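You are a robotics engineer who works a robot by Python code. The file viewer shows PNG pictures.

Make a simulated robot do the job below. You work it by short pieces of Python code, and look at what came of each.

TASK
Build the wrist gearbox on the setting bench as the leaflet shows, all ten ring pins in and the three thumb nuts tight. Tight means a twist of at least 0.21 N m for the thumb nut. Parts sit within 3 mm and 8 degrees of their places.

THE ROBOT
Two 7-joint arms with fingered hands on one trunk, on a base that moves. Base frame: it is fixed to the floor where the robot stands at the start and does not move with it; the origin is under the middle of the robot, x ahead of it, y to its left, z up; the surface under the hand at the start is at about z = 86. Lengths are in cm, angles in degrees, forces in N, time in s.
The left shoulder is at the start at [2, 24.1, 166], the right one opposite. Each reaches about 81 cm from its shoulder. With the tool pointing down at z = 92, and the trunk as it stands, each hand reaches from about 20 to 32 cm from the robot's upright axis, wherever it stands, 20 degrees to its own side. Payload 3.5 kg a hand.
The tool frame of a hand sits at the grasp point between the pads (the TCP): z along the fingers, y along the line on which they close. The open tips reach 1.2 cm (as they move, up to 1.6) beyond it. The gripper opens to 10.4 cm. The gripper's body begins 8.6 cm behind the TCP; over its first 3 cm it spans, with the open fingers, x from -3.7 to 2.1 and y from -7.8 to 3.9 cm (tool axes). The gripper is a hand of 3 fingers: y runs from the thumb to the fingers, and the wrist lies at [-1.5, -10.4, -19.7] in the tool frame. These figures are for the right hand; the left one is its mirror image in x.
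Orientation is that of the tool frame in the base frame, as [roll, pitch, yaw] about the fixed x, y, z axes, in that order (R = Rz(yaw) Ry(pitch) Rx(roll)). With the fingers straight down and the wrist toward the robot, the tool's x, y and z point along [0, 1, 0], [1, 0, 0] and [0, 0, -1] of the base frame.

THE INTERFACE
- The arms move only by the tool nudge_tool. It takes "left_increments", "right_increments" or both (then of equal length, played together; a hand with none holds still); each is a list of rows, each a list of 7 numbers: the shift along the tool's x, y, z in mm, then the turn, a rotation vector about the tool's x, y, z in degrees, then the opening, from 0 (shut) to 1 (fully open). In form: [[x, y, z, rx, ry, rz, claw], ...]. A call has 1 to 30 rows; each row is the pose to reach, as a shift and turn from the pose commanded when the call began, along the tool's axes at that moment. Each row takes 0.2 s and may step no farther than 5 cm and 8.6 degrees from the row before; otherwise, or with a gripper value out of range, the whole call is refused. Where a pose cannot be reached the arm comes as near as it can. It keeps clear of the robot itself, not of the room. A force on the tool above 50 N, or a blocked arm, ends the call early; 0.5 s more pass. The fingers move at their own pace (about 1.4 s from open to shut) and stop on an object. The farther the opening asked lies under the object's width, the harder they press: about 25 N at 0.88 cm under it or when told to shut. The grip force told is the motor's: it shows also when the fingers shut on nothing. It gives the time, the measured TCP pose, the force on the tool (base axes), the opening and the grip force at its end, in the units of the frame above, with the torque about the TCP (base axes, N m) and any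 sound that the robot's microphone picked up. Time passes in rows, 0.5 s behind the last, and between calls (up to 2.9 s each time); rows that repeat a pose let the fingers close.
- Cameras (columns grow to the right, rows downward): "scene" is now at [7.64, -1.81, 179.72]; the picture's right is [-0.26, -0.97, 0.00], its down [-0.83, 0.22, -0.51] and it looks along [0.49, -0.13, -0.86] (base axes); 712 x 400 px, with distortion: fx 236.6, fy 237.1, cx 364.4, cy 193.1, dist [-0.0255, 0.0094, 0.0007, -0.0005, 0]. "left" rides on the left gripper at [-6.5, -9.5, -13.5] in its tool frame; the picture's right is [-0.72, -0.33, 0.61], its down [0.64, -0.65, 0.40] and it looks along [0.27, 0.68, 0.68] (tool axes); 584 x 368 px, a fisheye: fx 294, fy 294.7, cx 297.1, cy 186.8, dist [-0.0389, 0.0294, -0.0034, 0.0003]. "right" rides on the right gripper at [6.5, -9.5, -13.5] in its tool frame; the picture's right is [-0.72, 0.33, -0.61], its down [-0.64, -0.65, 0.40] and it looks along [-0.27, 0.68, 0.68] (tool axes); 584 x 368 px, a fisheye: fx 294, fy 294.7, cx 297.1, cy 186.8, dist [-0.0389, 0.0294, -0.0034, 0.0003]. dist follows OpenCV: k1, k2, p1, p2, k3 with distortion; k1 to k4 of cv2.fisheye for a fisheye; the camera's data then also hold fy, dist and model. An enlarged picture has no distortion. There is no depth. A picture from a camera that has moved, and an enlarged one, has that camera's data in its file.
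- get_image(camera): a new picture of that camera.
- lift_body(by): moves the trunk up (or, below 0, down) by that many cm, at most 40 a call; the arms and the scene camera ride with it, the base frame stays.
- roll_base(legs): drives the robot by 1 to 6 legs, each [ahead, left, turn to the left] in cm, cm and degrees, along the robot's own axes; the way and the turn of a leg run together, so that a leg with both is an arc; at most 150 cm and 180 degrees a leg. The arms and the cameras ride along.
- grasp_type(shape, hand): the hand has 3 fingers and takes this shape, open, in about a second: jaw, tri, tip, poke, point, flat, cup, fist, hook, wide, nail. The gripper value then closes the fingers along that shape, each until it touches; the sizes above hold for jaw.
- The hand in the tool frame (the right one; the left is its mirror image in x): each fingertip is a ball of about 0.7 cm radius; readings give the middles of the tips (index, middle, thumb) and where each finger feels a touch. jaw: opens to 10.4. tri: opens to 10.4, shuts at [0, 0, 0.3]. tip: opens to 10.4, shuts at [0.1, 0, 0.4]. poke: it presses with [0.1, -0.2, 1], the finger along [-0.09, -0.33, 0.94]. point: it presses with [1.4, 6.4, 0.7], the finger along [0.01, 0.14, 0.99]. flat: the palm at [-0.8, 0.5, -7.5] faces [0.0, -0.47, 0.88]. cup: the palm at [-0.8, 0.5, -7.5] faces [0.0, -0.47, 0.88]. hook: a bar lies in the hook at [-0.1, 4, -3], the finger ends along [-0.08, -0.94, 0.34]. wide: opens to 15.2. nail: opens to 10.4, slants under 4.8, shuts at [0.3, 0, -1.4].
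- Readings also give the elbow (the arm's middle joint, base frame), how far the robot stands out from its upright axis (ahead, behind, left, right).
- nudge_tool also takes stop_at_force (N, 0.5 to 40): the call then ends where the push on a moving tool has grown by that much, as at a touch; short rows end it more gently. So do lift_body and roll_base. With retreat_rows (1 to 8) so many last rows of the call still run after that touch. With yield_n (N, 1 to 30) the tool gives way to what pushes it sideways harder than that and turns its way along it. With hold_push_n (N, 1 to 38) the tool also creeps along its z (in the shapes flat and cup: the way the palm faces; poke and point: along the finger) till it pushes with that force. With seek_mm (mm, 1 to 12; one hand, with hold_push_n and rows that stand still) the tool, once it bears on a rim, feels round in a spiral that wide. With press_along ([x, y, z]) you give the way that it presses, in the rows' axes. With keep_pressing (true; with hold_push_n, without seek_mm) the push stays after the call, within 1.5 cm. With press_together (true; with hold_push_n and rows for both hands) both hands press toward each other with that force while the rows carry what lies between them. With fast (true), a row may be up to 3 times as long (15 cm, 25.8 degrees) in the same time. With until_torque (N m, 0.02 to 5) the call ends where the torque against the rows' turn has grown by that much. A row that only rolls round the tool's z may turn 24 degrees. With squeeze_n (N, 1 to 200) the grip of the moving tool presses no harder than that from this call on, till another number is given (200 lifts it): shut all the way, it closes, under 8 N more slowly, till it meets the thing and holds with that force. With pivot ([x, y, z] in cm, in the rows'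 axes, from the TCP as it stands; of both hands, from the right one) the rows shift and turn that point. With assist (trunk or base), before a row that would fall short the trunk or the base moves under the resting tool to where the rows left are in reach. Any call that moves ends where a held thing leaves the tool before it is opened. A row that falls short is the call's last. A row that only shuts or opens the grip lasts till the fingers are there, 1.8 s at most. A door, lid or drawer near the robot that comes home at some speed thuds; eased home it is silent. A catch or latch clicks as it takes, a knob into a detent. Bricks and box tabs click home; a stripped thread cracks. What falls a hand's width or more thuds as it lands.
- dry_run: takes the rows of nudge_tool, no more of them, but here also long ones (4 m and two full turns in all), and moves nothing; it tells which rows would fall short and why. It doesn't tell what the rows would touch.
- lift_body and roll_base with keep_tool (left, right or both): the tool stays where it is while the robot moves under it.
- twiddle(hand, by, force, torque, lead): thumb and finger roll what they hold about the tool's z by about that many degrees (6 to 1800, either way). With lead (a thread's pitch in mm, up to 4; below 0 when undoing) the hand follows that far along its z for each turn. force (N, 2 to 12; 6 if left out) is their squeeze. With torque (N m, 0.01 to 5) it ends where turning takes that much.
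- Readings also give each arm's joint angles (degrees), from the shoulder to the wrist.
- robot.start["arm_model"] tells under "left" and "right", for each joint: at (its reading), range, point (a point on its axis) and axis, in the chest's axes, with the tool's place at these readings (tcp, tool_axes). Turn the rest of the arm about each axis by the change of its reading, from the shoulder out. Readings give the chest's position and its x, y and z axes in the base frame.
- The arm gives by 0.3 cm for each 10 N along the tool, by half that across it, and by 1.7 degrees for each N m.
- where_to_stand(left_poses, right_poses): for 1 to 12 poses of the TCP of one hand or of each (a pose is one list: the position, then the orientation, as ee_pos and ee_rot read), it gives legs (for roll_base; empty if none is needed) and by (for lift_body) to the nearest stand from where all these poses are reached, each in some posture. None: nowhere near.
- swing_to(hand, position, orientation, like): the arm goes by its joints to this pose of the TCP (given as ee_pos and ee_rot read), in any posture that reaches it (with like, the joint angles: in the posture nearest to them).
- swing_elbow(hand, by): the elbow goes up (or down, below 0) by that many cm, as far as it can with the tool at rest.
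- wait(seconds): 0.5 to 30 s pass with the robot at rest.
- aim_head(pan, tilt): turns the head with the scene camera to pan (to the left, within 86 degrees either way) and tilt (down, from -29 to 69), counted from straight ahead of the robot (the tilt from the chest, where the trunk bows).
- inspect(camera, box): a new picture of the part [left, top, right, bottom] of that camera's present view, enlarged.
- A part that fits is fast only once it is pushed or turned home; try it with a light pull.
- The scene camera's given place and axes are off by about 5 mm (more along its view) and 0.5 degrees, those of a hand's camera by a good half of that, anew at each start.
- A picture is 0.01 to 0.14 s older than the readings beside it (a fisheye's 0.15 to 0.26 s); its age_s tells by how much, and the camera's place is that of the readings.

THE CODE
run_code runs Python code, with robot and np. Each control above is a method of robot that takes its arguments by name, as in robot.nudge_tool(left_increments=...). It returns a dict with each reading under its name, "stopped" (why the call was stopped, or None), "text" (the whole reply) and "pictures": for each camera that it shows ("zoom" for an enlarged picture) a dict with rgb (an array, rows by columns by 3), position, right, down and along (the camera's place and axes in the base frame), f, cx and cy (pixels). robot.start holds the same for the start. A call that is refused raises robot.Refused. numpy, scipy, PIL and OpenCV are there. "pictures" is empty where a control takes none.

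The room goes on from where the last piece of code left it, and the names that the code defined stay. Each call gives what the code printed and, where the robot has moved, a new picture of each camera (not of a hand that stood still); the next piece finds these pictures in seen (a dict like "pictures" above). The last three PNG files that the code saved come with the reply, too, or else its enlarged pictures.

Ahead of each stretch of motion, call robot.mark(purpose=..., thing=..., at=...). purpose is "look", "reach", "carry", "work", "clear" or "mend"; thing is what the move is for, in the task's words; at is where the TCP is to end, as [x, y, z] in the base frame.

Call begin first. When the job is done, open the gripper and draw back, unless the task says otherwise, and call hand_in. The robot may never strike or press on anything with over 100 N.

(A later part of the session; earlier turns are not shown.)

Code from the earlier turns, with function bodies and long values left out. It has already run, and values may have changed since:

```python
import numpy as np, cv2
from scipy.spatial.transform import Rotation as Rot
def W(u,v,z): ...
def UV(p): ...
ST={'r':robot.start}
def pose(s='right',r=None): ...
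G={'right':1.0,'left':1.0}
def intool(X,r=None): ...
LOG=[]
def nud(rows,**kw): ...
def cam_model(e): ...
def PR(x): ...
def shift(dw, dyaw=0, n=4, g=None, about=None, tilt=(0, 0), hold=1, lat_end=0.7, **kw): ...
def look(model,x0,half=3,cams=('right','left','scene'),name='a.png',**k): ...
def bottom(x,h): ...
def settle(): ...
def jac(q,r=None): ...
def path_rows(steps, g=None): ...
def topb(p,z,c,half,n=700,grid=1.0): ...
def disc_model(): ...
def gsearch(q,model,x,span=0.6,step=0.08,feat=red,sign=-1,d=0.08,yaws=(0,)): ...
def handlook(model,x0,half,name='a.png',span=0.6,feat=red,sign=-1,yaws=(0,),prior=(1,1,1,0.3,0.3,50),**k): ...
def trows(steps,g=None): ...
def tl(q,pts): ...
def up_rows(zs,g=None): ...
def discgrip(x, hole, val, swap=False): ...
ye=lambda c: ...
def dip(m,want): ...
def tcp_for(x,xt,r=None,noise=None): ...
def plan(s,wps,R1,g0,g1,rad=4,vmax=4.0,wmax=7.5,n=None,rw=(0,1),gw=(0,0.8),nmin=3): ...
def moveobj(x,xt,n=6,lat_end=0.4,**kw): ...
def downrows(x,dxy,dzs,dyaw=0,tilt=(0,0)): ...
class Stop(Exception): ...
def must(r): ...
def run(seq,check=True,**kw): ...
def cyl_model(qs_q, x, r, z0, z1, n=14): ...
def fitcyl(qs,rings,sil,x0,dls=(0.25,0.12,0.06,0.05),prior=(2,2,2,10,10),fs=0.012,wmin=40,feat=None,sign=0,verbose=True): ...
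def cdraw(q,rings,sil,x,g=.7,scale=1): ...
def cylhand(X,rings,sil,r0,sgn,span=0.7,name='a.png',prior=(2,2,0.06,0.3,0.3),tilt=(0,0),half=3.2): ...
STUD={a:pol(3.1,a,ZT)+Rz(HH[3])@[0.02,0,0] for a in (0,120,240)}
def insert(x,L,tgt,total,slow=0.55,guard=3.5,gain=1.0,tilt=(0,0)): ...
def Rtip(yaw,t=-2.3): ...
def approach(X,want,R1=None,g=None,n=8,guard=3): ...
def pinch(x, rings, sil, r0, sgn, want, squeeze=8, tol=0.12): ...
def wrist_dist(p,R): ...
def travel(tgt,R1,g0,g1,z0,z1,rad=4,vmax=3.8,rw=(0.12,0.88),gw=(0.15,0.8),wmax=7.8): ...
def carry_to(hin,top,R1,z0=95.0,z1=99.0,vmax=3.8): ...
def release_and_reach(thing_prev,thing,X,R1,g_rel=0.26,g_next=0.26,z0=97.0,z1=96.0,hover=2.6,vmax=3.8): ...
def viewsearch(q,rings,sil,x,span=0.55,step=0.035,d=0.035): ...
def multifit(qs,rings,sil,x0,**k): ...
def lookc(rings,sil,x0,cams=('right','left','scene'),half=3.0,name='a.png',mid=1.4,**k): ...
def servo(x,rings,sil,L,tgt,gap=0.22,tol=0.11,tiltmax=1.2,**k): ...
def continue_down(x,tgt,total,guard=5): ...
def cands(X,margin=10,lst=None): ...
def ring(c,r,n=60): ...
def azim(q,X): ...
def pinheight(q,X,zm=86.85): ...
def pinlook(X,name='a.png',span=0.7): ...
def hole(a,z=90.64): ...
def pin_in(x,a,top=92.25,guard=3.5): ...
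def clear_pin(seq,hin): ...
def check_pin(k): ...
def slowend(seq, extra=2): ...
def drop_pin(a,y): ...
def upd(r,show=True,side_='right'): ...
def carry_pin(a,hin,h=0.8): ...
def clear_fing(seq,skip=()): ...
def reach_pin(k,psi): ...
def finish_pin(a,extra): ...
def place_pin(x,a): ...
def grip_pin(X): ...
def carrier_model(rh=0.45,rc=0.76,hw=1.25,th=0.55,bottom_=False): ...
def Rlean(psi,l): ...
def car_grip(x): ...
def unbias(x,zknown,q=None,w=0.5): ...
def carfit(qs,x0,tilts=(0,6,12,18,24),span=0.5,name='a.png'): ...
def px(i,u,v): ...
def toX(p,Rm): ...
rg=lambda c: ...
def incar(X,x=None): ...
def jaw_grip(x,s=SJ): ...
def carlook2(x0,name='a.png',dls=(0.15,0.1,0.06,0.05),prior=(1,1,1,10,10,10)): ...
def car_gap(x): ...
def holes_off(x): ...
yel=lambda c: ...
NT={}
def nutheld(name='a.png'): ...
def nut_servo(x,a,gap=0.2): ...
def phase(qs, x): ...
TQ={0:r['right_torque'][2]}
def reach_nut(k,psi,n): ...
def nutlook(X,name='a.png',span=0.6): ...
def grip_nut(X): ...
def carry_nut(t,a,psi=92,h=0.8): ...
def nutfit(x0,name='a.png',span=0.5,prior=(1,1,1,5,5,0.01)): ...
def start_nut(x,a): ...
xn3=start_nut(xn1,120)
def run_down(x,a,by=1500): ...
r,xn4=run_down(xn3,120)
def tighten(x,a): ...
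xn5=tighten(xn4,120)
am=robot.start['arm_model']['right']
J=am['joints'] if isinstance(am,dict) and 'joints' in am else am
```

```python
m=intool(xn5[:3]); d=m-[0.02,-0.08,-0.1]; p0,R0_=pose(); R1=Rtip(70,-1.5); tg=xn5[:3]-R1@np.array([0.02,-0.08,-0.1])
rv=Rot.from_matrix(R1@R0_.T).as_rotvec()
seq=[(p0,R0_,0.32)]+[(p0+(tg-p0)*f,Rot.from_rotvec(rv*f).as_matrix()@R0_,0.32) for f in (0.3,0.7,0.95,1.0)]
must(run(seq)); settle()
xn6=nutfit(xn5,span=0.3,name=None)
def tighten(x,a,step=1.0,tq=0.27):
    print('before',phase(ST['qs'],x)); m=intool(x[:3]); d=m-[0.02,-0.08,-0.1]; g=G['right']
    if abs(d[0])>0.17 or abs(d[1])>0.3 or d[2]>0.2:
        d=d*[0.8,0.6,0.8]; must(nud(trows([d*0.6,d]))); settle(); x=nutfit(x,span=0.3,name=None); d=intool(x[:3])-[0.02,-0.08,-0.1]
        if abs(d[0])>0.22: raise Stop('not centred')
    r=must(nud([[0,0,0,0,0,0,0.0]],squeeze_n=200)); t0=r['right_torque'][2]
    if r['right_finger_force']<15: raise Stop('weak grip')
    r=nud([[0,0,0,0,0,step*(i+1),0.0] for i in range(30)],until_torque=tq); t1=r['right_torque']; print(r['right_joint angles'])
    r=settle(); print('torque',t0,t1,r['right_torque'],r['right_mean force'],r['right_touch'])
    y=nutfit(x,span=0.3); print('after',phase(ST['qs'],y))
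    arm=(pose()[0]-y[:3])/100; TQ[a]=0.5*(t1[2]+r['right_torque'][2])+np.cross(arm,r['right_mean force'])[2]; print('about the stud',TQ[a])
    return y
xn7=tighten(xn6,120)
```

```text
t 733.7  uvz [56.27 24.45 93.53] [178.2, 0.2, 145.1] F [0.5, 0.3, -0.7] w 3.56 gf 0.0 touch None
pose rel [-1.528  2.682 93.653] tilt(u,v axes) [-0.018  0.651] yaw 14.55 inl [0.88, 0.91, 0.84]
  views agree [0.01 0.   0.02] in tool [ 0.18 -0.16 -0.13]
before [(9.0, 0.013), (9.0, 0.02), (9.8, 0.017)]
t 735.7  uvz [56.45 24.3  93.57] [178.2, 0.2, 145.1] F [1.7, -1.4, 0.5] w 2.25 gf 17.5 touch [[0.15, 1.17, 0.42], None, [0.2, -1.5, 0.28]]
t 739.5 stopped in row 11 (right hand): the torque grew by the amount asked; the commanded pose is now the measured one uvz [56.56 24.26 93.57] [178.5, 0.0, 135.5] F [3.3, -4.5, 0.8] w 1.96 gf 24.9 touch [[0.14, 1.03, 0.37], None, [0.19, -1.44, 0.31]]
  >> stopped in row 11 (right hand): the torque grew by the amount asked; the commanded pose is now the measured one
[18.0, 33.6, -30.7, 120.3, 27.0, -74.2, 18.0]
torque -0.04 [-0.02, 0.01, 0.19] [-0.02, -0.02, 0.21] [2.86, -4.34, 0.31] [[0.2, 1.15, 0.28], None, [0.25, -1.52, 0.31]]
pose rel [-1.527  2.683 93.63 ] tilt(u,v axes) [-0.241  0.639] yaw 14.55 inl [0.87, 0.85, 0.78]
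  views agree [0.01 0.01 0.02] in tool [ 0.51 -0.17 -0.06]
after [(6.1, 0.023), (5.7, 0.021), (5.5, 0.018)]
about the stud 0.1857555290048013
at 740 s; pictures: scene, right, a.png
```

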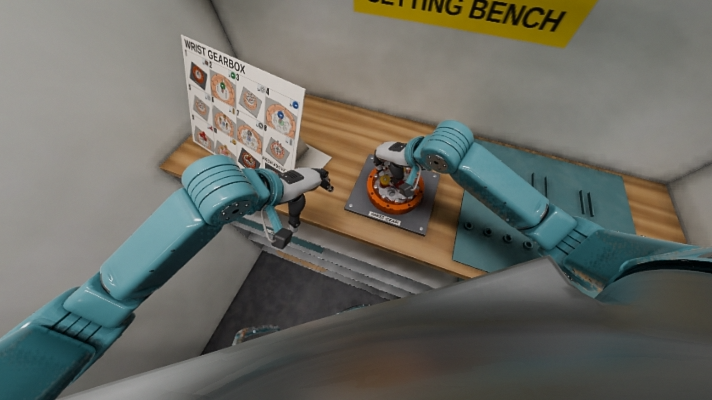

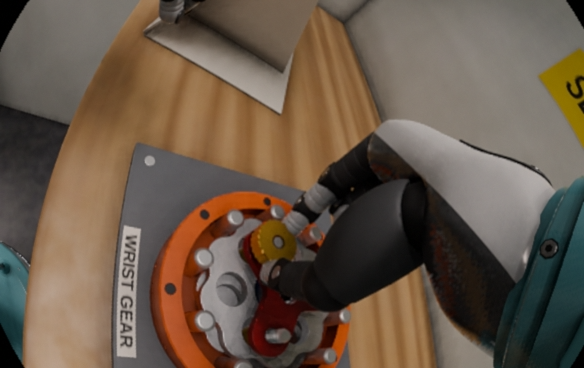

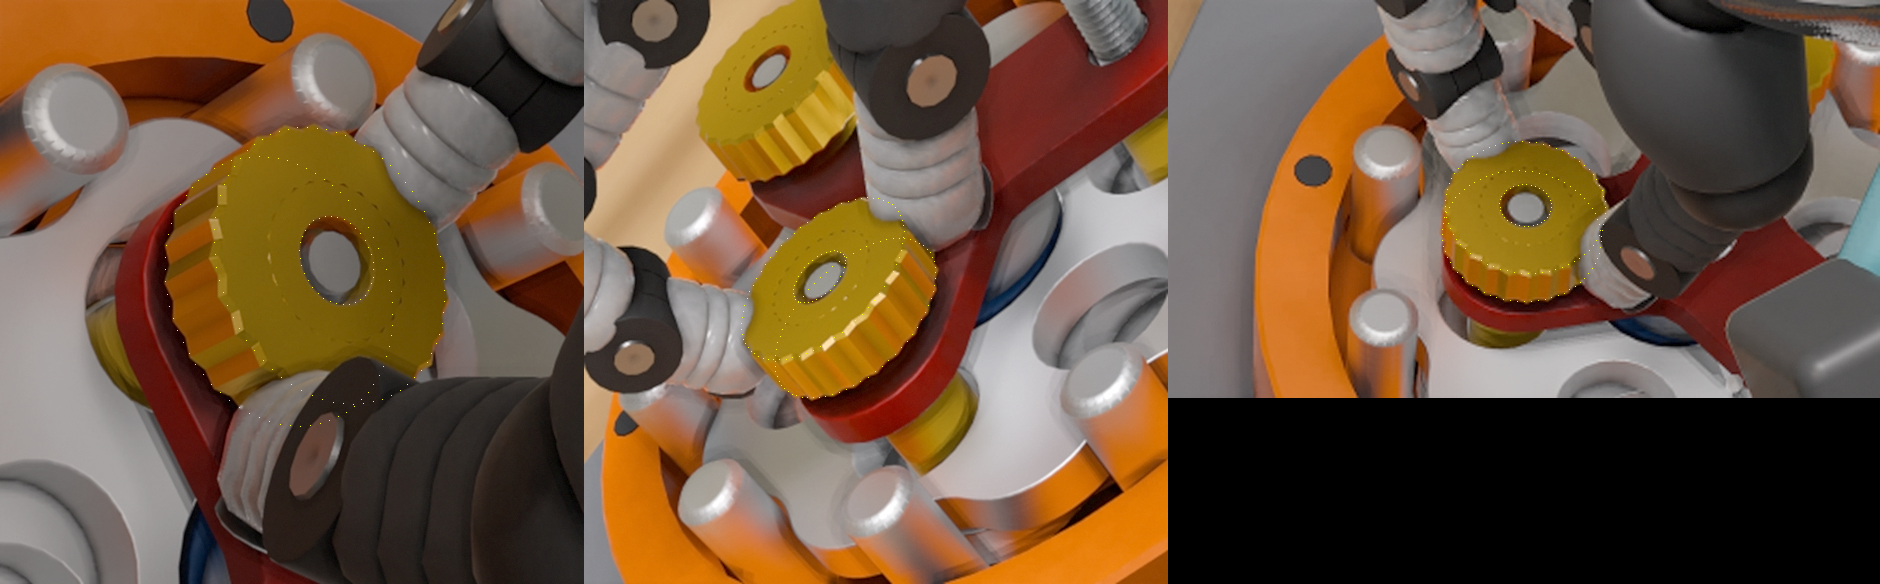

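```python
def turn_on(x,a,tq,step=0.8,dx=None):
    m=intool(x[:3]); dx=(m[0]-0.03) if dx is None else dx
    rows=[[10*dx*min(1,(i+1)/4),0,0,0,0,step*(i+1),0.0] for i in range(22)]
    r=nud(rows,until_torque=tq); t1=r['right_torque']
    r=settle(); print('torque',t1,r['right_torque'],r['right_mean force'],r['right_touch'])
    y=nutfit(x,span=0.3); print('after',phase(ST['qs'],y))
    arm=(pose()[0]-y[:3])/100; TQ[a]=0.5*(t1[2]+r['right_torque'][2])+np.cross(arm,r['right_mean force'])[2]; print('about the stud',TQ[a])
    return y
xn8=turn_on(xn7,120,0.14,dx=0.38)
```

```text
t 746.3  uvz [56.87 24.03 93.53] [178.6, 0.3, 117.5] F [8.9, -14.1, 0.1] w 1.75 gf 25.3 touch [[0.26, 0.95, 0.3], None, [-0.2, -1.13, 0.06]]
torque [-0.01, -0.05, 0.1] [-0.06, -0.07, 0.12] [8.78, -15.05, -0.67] [[0.1, 0.87, 0.25], None, [-0.08, -1.16, 0.09]]
pose rel [-1.541  2.679 93.641] tilt(u,v axes) [-0.126  0.726] yaw 14.55 inl [0.88, 0.85, 0.71]
  views agree [0.04 0.01 0.03] in tool [ 0.85 -0.39 -0.12]
after [(4.1, 0.022), (2.7, 0.023), (3.1, 0.028)]
about the stud 0.04936711008479118
at 747 s; pictures: scene, right, a.png
```

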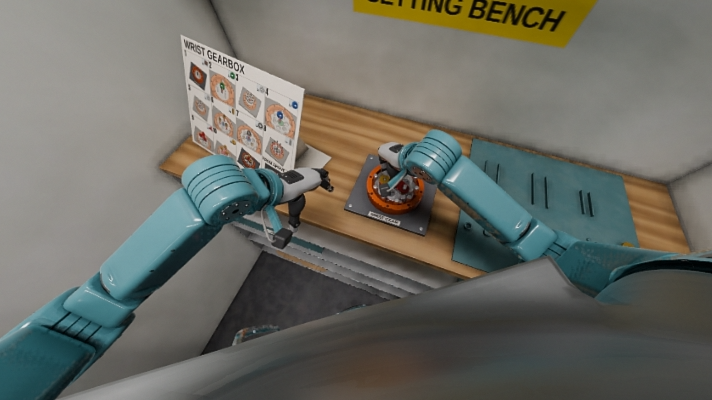

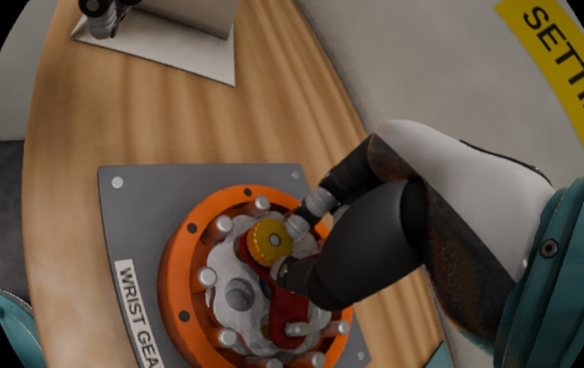

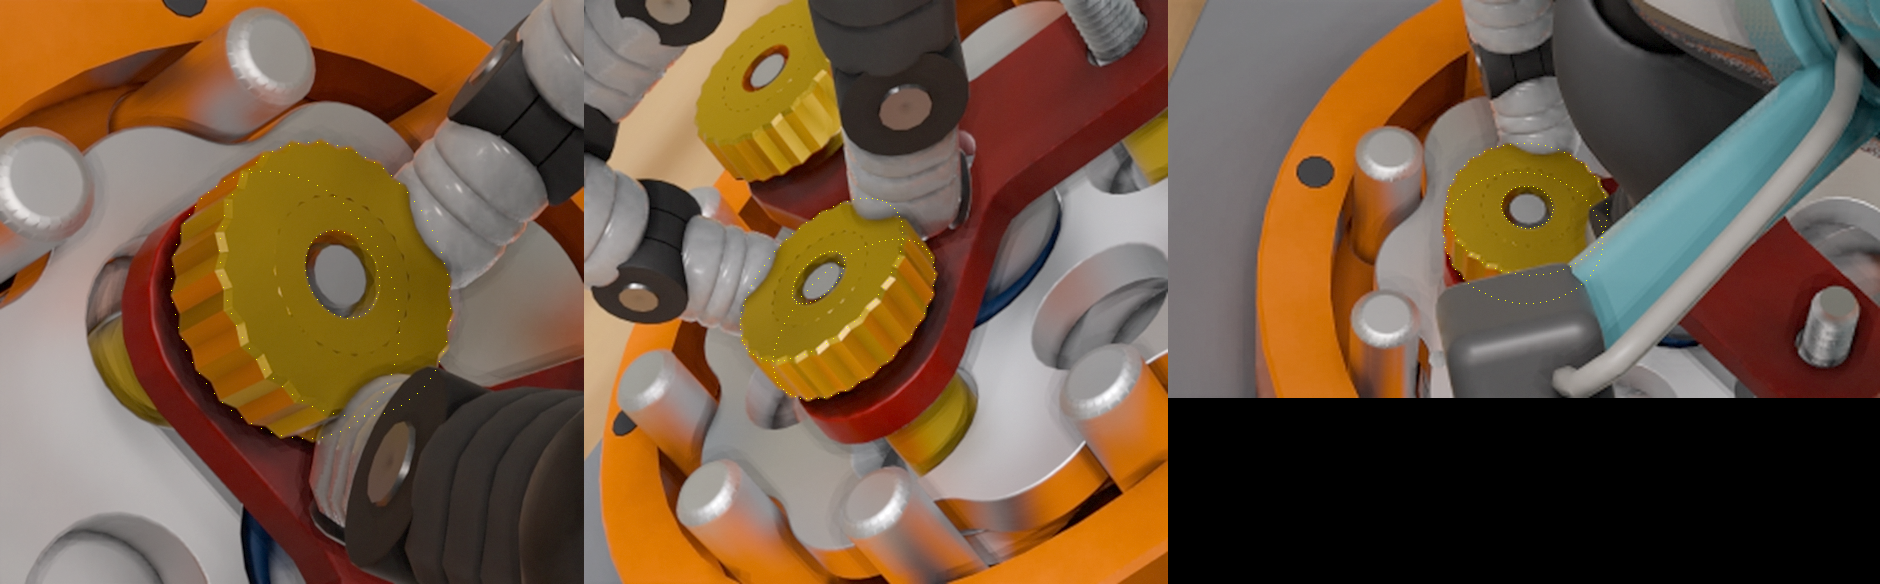

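```python
robot.mark(purpose='mend',thing='thumb nut 2',at=list(STUD[120]+[0,0,0]))
r=nud([[0,0,0,0,0,0,0.38]]); print(r['right_ft_force'])
WJ=np.array([-0.24,0.0,-0.1])
def to_jaw(a,psi):
    R1=Rtip(psi,-1.5); top=np.r_[STUD[a][:2],93.655]; hov=top-R1@WJ+[0,0,3.0]
    seq=plan('right',[pose()[0]+[0,0,1.6],hov],R1,G['right'],0.5,rad=0.8,vmax=1.2,wmax=6.5,rw=(0.2,1.0),gw=(0.4,1.0))
    must(run(seq)); upd(robot.grasp_type(shape='jaw',hand='right')); G['right']=1.0; settle()
    x=nutfit(np.r_[top,0,0,0],span=0.3,name='b.png')
    p0,R0_=pose(); tg=x[:3]-R1@(WJ+[0,0,0.04]); seq=[]
    for i,fz in enumerate([0.0,0.02,0.07,0.17,0.34,0.55,0.74,0.88,0.97,1.0]):
        fl=min(1,(i+1)/4); seq.append((np.r_[p0[:2]+(tg-p0)[:2]*fl,p0[2]+(tg-p0)[2]*fz],R1,max(0.36,1-0.22*(i+1))))
    r=run(seq,stop_at_force=3); settle(); print(r['right_fingertips'])
    x=nutfit(x,span=0.3); print('phase',phase(ST['qs'],x)); return x
xn9=to_jaw(120,80)
```

```text
t 749.2  uvz [56.72 23.98 93.48] [178.6, 0.3, 117.5] F [-0.2, -0.3, -0.1] w 4.2 gf 0.0 touch None
[-0.2, -0.3, -0.1]
t 751.6  uvz [55.21 25.1  96.69] [178.6, -0.6, 155.7] F [-0.4, 0.2, 0.9] w 5.08 gf 0.1 touch None
t 752.5  uvz [55.19 25.09 96.69] [178.6, -0.7, 155.6] F [0.4, 0.0, -0.5] w 9.6 gf 0.1 touch None
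pose rel [-1.533  2.679 93.664] tilt(u,v axes) [-0.238  0.65 ] yaw 14.55 inl [0.95, 0.94, 0.89]
  views agree [0.03 0.02 0.04] in tool [-1.01 -0.67  3.01]
t 755.6  uvz [55.8  24.12 93.63] [178.0, 0.0, 155.5] F [-0.1, 0.2, 0.0] w 3.77 gf 0.1 touch None
[[0.59, 2.47, 0.43], [-1.03, 2.63, 0.49], [0.06, -2.73, 0.29]]
pose rel [-1.54   2.679 93.672] tilt(u,v axes) [-0.001  0.636] yaw 14.55 inl [0.95, 0.94, 0.88]
  views agree [0.01 0.02 0.02] in tool [-0.19  0.27 -0.03]
phase [(2.7, 0.023), (2.9, 0.024), (2.4, 0.02)]
at 756 s; pictures: scene, right, b.png, a.png
```

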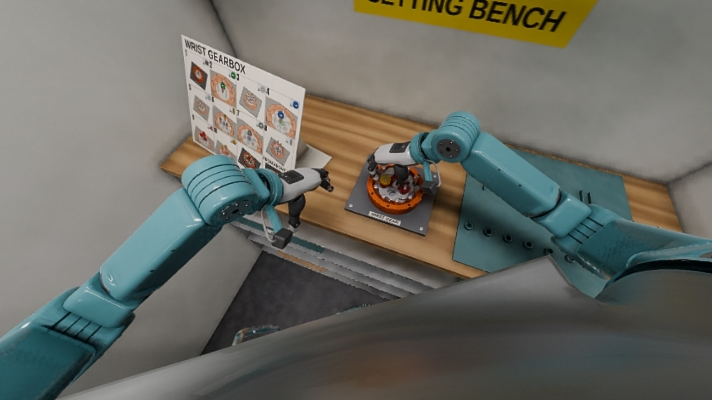

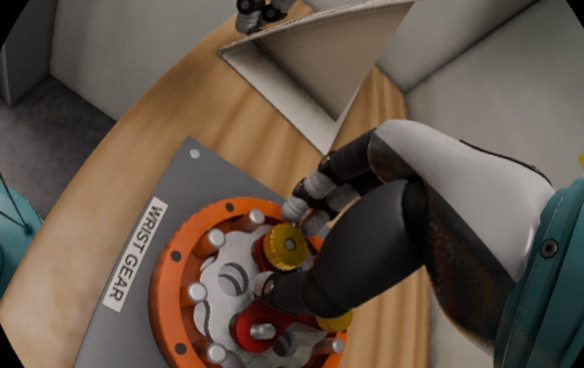

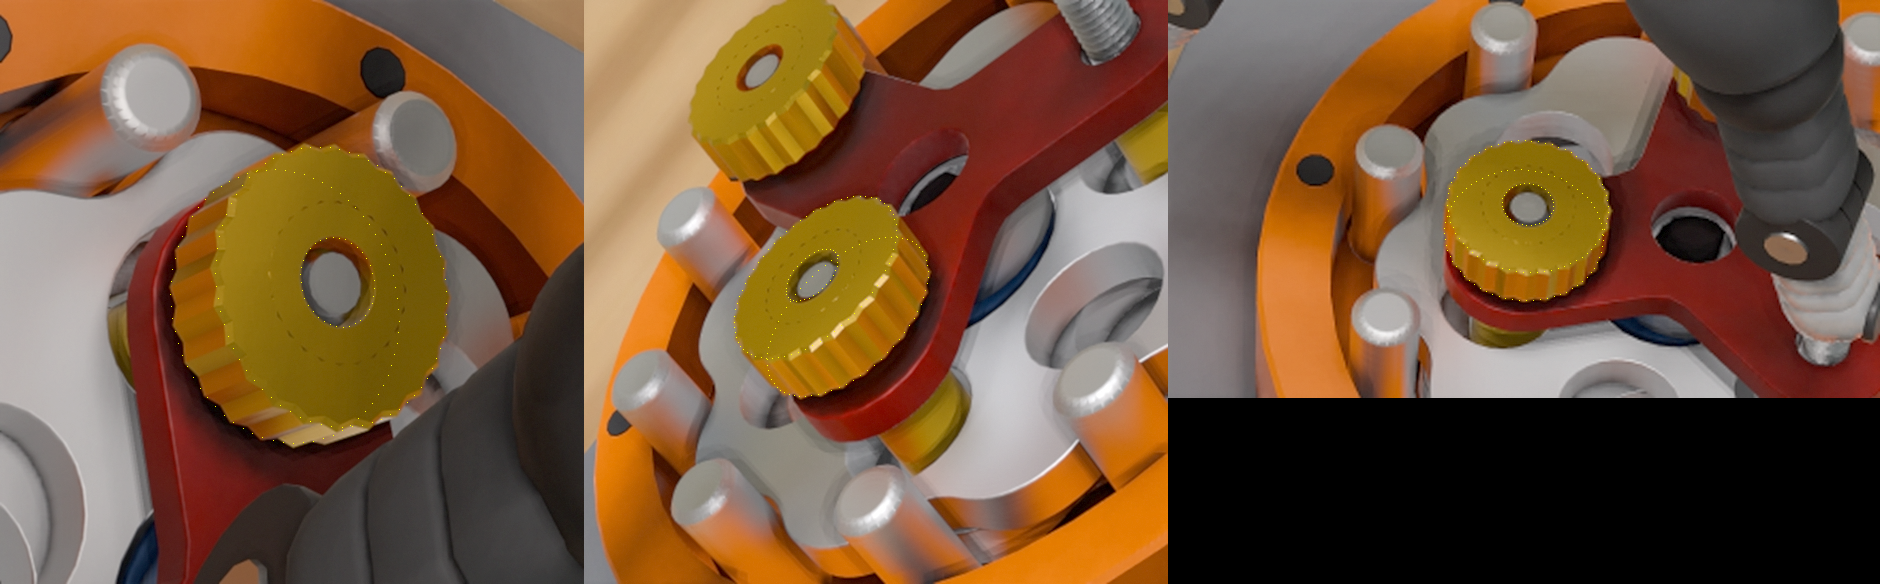

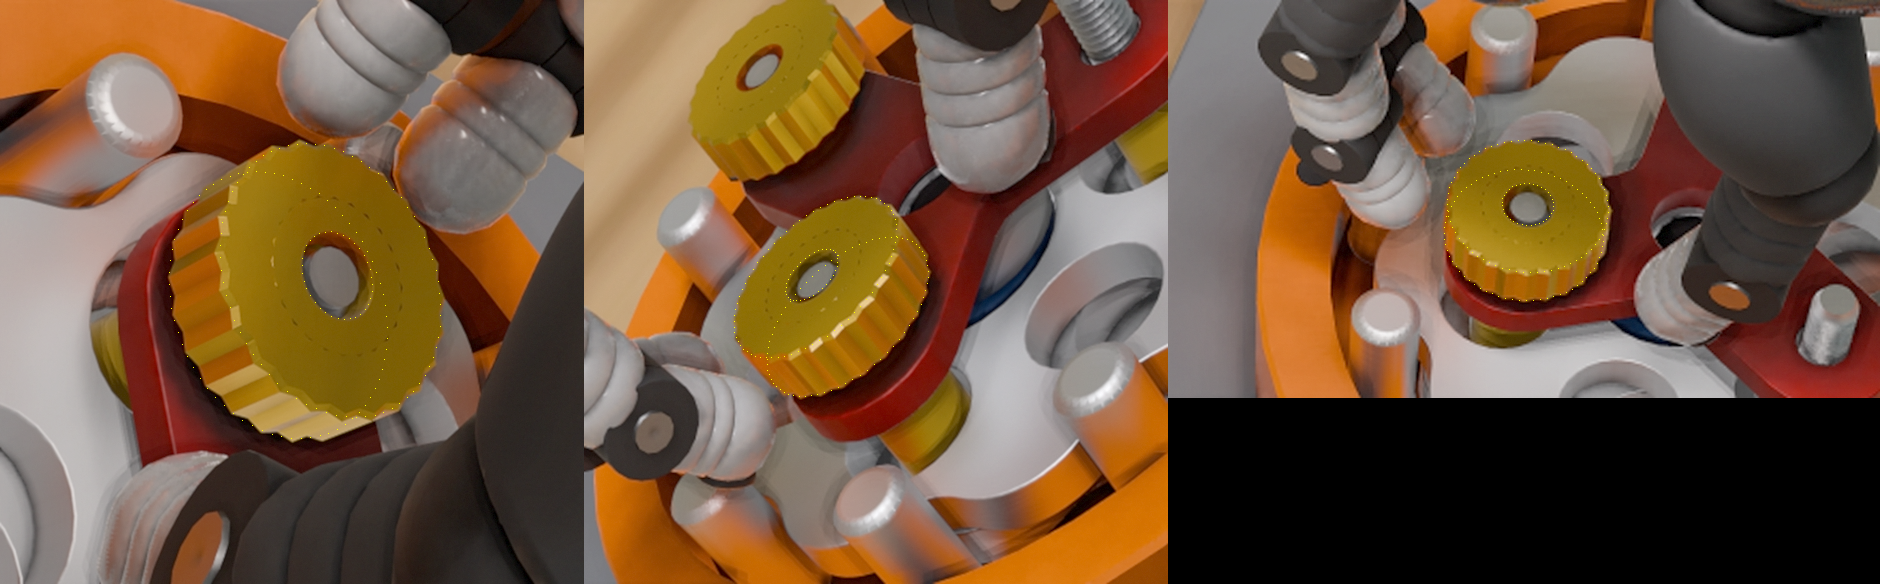

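```python
def jaw_tighten(x,a,tq=0.28,step=1.0):
    m=intool(x[:3]); d=np.clip((m-[-0.22,0.08,-0.06])*[0.7,0.7,0.7],-0.2,0.2); d[np.abs(d)<0.08]=0
    r=must(nud([[*(10*d),0,0,0,0.0]],squeeze_n=200)); r=settle(); t0=r['right_torque'][2]; print('gripped',r['right_finger_force'],r['right_touch'],r['right_mean force'],r['right_torque'])
    if r['right_finger_force']<15 or not all(r['right_touch']): raise Stop('weak grip')
    r=nud([[0,0,0,0,0,step*(i+1),0.0] for i in range(30)],until_torque=tq,pivot=[float(m[0]-d[0]),float(m[1]-d[1]),0]); t1=r['right_torque']
    r=settle(); print('torque',t0,t1,r['right_torque'],r['right_mean force'],r['right_touch'])
    y=nutfit(x,span=0.3); print('after',phase(ST['qs'],y))
    arm=(pose()[0]-y[:3])/100; TQ[a]=0.5*(t1[2]+r['right_torque'][2])+np.cross(arm,r['right_mean force'])[2]; print('about the stud',TQ[a])
    return y
robot.mark(purpose='work',thing='thumb nut 2',at=list(pose()[0]))
xn10=jaw_tighten(xn9,120)
```

```text
t 756.7  uvz [55.83 24.38 93.59] [178.1, 0.0, 155.5] F [-0.2, 0.4, -0.3] w 2.9 gf 0.2 touch None
gripped 17.5 [[0.43, 1.27, 0.44], [-0.87, 1.23, 0.42], [0.11, -1.32, 0.37]] [0.3, 1.33, 0.25] [0.0, -0.05, -0.01]
t 766.3 stopped in row 30 (right hand): the torque grew by the amount asked; the commanded pose is now the measured one uvz [55.49 24.76 93.61] [178.5, -1.0, 127.6] F [-1.7, 2.5, 0.8] w 1.74 gf 25.2 touch [[0.23, 1.12, 0.42], [-1.0, 1.45, 0.47], [-0.29, -1.16, 0.22]]
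  >> stopped in row 30 (right hand): the torque grew by the amount asked; the commanded pose is now the measured one
torque -0.01 [0.04, -0.06, 0.21] [0.02, -0.06, 0.29] [-0.93, 2.71, 0.73] [[0.25, 1.11, 0.45], [-0.94, 1.39, 0.35], [-0.21, -1.23, 0.24]]
pose rel [-1.526  2.68  93.633] tilt(u,v axes) [-0.24   0.653] yaw 14.55 inl [0.76, 0.85, 0.68]
  views agree [0.03 0.02 0.05] in tool [-0.66  0.   -0.03]
after [(1.6, 0.017), (1.8, 0.024), (3.5, 0.017)]
about the stud 0.24403532679693693
at 767 s; pictures: scene, right, a.png
```

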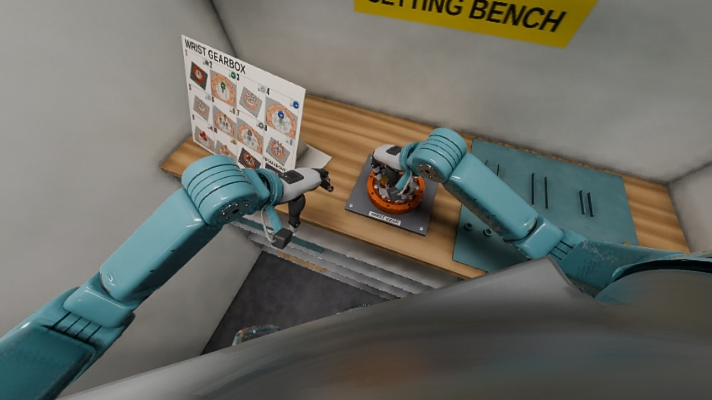

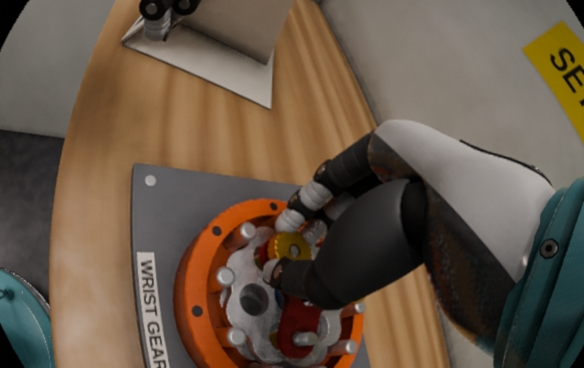

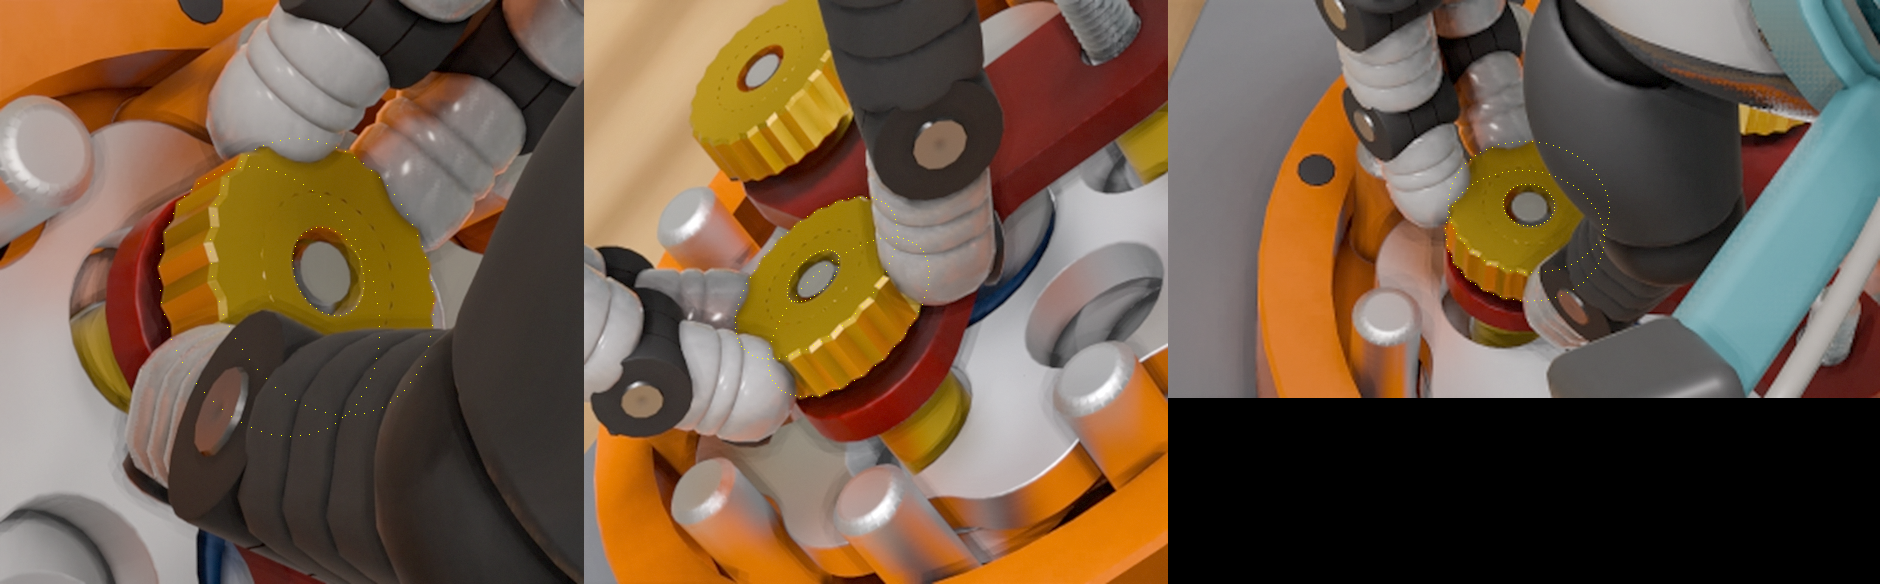

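```python
def hold_torque(y,n=5):
    T=[];F=[]
    for i in range(n):
        r=settle(); T.append(r['right_torque'][2]); F.append(r['right_mean force'])
    arm=(pose()[0]-y[:3])/100; c=np.cross(arm,np.mean(F,0))[2]; print('Tz',T,'mean %.3f'%np.mean(T),'about the stud %.3f'%(np.mean(T)+c),np.round(np.mean(F,0),1))
    return np.mean(T)+c
TQ[120]=hold_torque(xn10)
free=[r['right_torque'][2] for a,rows,kw,r in LOG[-60:] if not r.get('right_touch')]; print('free-air Tz mean %.3f sd %.3f n %d'%(np.mean(free),np.std(free),len(free)))
```

```text
Tz [0.25, 0.24, 0.29, 0.29, 0.29] mean 0.272 about the stud 0.266 [-1.   2.5  0.4]
free-air Tz mean 0.002 sd 0.017 n 24
at 769 s; pictures: scene
```

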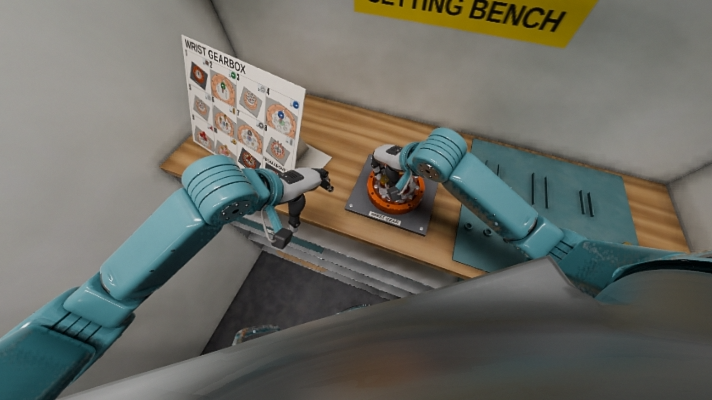

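```python
robot.mark(purpose='clear',thing='thumb nut 2',at=list(pose()[0]+[0,0,4]))
r=nud([[0,0,0,0,0,0,0.37]])
x=nutfit(xn10,span=0.3,name=None); print('released',phase(ST['qs'],x))
R1=Rtip(12,-1.0); robot.mark(purpose='reach',thing='thumb nut 3',at=list(NT['n2']))
seq=travel(NT['n2']+W(0.15,0.08,3.0),R1,G['right'],0.5,97.5,95.0,rad=3,vmax=3.6,rw=(0.12,0.85),gw=(0.3,0.9)); print(len(seq))
must(run(seq))
upd(robot.grasp_type(shape='tip',hand='right')); G['right']=1.0; settle()
X=nutlook(NT['n2'],name='b.png')
p0,R0_=pose(); tg=X-R1@np.array([0.02,-0.08,-0.05]); seq=[]
for i,fz in enumerate([0.01,0.04,0.11,0.22,0.39,0.58,0.75,0.88,0.96,1.0]):
    fl=min(1,(i+1)/4); seq.append((np.r_[p0[:2]+(tg-p0)[:2]*fl,p0[2]+(tg-p0)[2]*fz],R1,max(0.39,1-0.2*(i+1))))
r=run(seq,stop_at_force=3); settle()
X=nutlook(X); print(ST['r'].get('right_touch'))
```

```text
t 770.8  uvz [55.6  24.65 93.61] [178.6, -1.0, 127.1] F [-0.4, 0.0, 0.2] w 3.92 gf 0.1 touch None
pose rel [-1.542  2.676 93.667] tilt(u,v axes) [-0.013  0.684] yaw 14.55 inl [0.89, 0.94, 0.84]
  views agree [0.01 0.02 0.01] in tool [-0.53  0.03 -0.07]
released [(2.7, 0.021), (2.8, 0.024), (0.8, 0.015)]
25
t 776.1  uvz [ 61.3  -36.43  91.1 ] [179.0, 0.3, 87.6] F [-0.1, 0.1, -0.8] w 5.07 gf 0.0 touch None
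t 777.0  uvz [ 61.3  -36.45  91.09] [178.9, 0.1, 87.6] F [-0.2, -0.4, 0.1] w 9.65 gf 0.0 touch None
  nut uv [ 61.434 -36.494  88.196] mono z 88.28 inl 1.00 r 0.439 in tool [-0.071  0.069  2.886]
t 780.2  uvz [ 61.53 -36.59  88.24] [179.0, -0.3, 87.1] F [-0.1, 0.1, -0.2] w 3.96 gf 0.0 touch None
  nut uv [ 61.392 -36.515  88.252] mono z 88.39 inl 1.00 r 0.438 in tool [ 0.103 -0.12  -0.014]
None
at 781 s; pictures: scene, right, b.png, a.png
```

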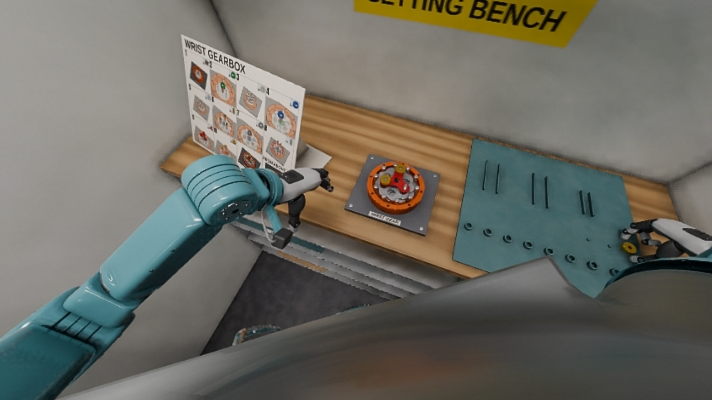

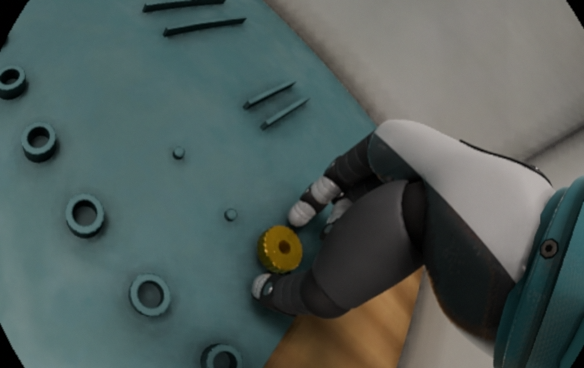

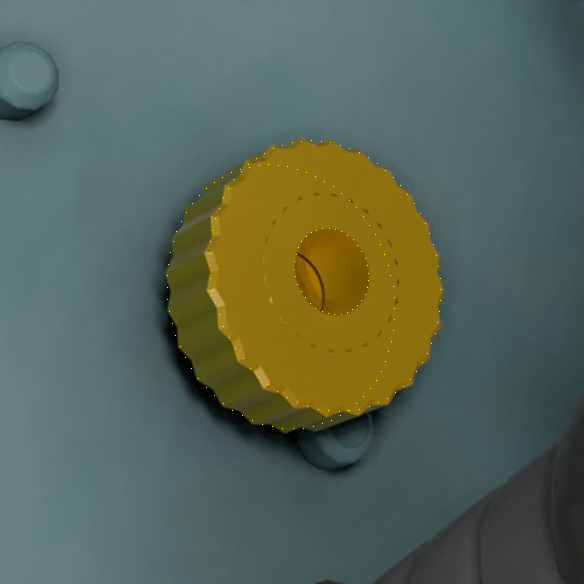

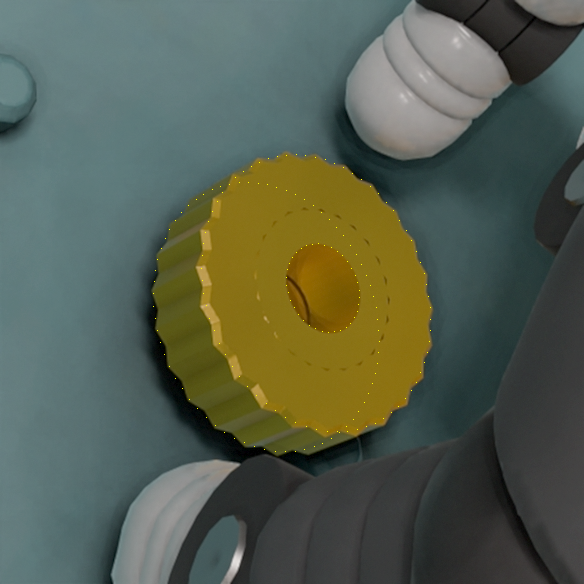

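```python
r=must(nud([[0,0,0,0,0,0,0.0]],squeeze_n=8)); t=r.get('right_touch')
if not(r['right_finger_force']>6 and t and t[0] and t[2] and max(t[0][2],t[2][2])<0.7): raise Stop('no grip')
robot.mark(purpose='carry',thing='thumb nut 3',at=list(STUD[240]+[0,0,0.5]))
xn1=carry_nut(t,240,psi=98)
xn3=start_nut(xn1,240)
```

```text
t 782.2  uvz [ 61.52 -36.6   88.23] [179.0, -0.3, 87.1] F [-0.7, 0.4, 0.4] w 1.98 gf 8.1 touch [[-0.03, 1.2, 0.44], None, [0.06, -1.51, 0.34]]
24
t 787.4  uvz [56.02 19.1  95.31] [178.9, -0.2, 173.5] F [-0.4, 0.0, -0.1] w 1.83 gf 8.0 touch [[-0.02, 1.15, 0.39], None, [0.01, -1.32, 0.22]]
pose rel [-1.562 -2.713 95.367] tilt(u,v axes) [-0.14  -1.098] yaw 14.55 inl [0.84, 0.9, 0.92]
  views agree [0.01 0.01 0.01] in tool [ 0.02 -0.11 -0.04]
  hub-stud [-0.01 -0.03  0.44]
t 790.4  uvz [56.17 19.24 94.04] [178.9, -0.2, 173.5] F [1.2, -0.2, -0.2] w 1.91 gf 7.8 touch [[0.07, 1.19, 0.47], None, [0.13, -1.51, 0.29]]
pose rel [-1.542 -2.691 94.17 ] tilt(u,v axes) [0.021 0.302] yaw 14.55 inl [0.89, 0.89, 0.96]
  views agree [0.01 0.01 0.01] in tool [ 0.16 -0.24 -0.13]
  top 94.17 hub-stud [-0.02 -0.01 -0.76] [1.8, -0.57, -0.09]
at 791 s; pictures: scene, right, a.png
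```

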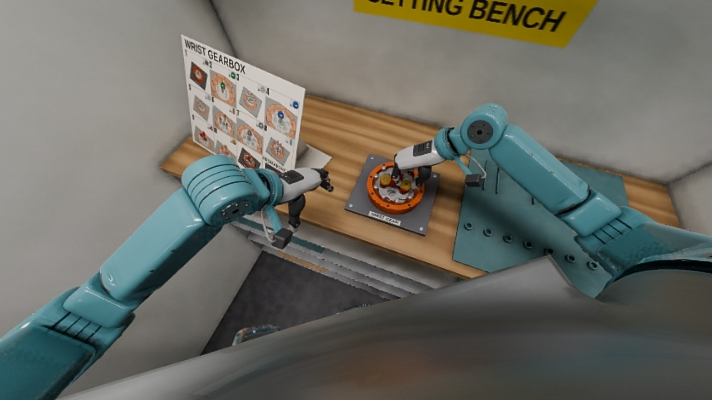

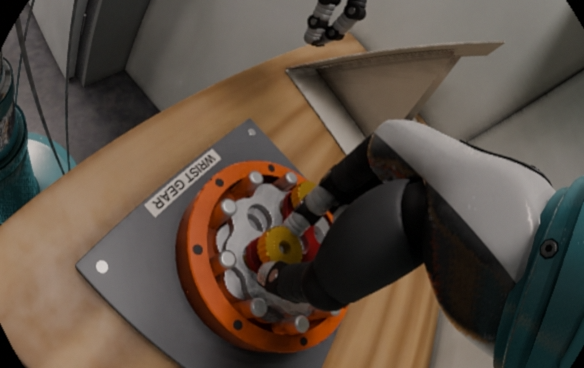

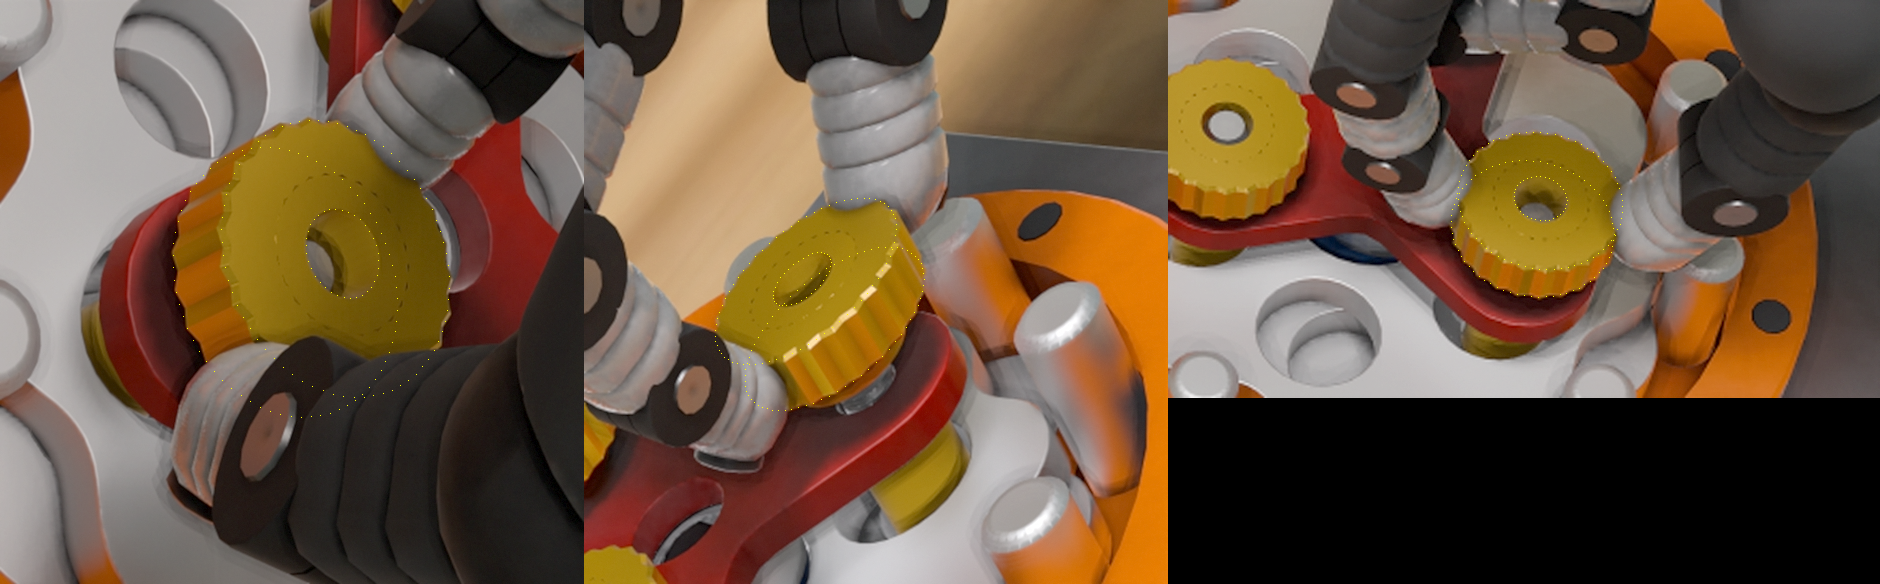

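```python
robot.mark(purpose='work',thing='thumb nut 3',at=list(STUD[240]+[0,0,0.05]))
r=robot.twiddle(hand='right',by=1500,force=6,lead=1.3,torque=0.08); upd(r); G['right']=r['right_width']/10.4
xn4=nutfit(np.r_[STUD[240][:2],93.68,0,0,0],span=0.3); print('top %.3f'%xn4[2],phase(ST['qs'],xn4))
```

```text
Traceback (most recent call last):
  File "code192", line 2, in <module>
    r=robot.twiddle(hand='right',by=1500,force=6,lead=1.3,torque=0.08); upd(r); G['right']=r['right_width']/10.4
Refused: the controller broke the call off; the robot may have moved
at 845 s; pictures: scene, right
```

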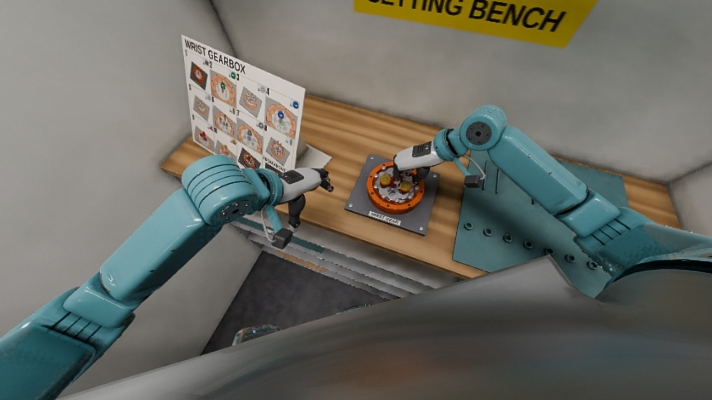

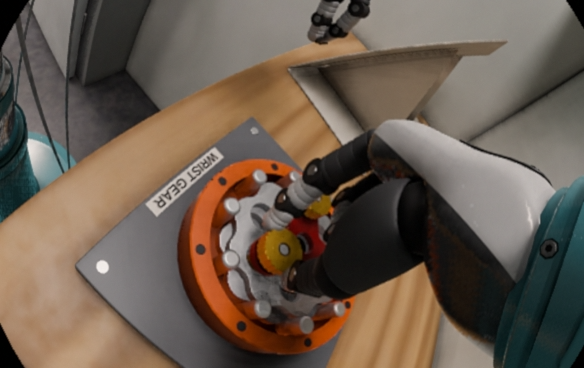

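```python
r=upd(robot.wait(seconds=0.5)); print(r['right_fingertips'],r['right_torque'],r['right_mean force'],r['right_shape'])
xn4=nutfit(np.r_[STUD[240][:2],93.7,0,0,0],span=0.3); print('top %.3f'%xn4[2],phase(ST['qs'],xn4))
```

```text
t 845.4  uvz [56.14 19.41 93.65] [178.6, 0.0, 173.8] F [6.1, 2.5, -0.4] w 0.07 gf 7.9 touch [[0.12, 1.19, 0.58], None, [-0.69, -1.34, 0.39]]
[[0.14, 1.48, 0.58], [-0.91, -0.3, -5.87], [-0.9, -1.59, 0.32]] [0.06, -0.01, 0.16] [4.68, 1.77, -0.49] tip
pose rel [-1.538 -2.693 93.652] tilt(u,v axes) [0.375 0.55 ] yaw 14.55 inl [0.91, 0.81, 0.86]
  views agree [0.01 0.02 0.02] in tool [ 0.16 -0.41 -0.01]
top 93.652 [(1.6, 0.023), (1.2, 0.011), (14.5, 0.007)]
at 845 s; pictures: scene, a.png
```

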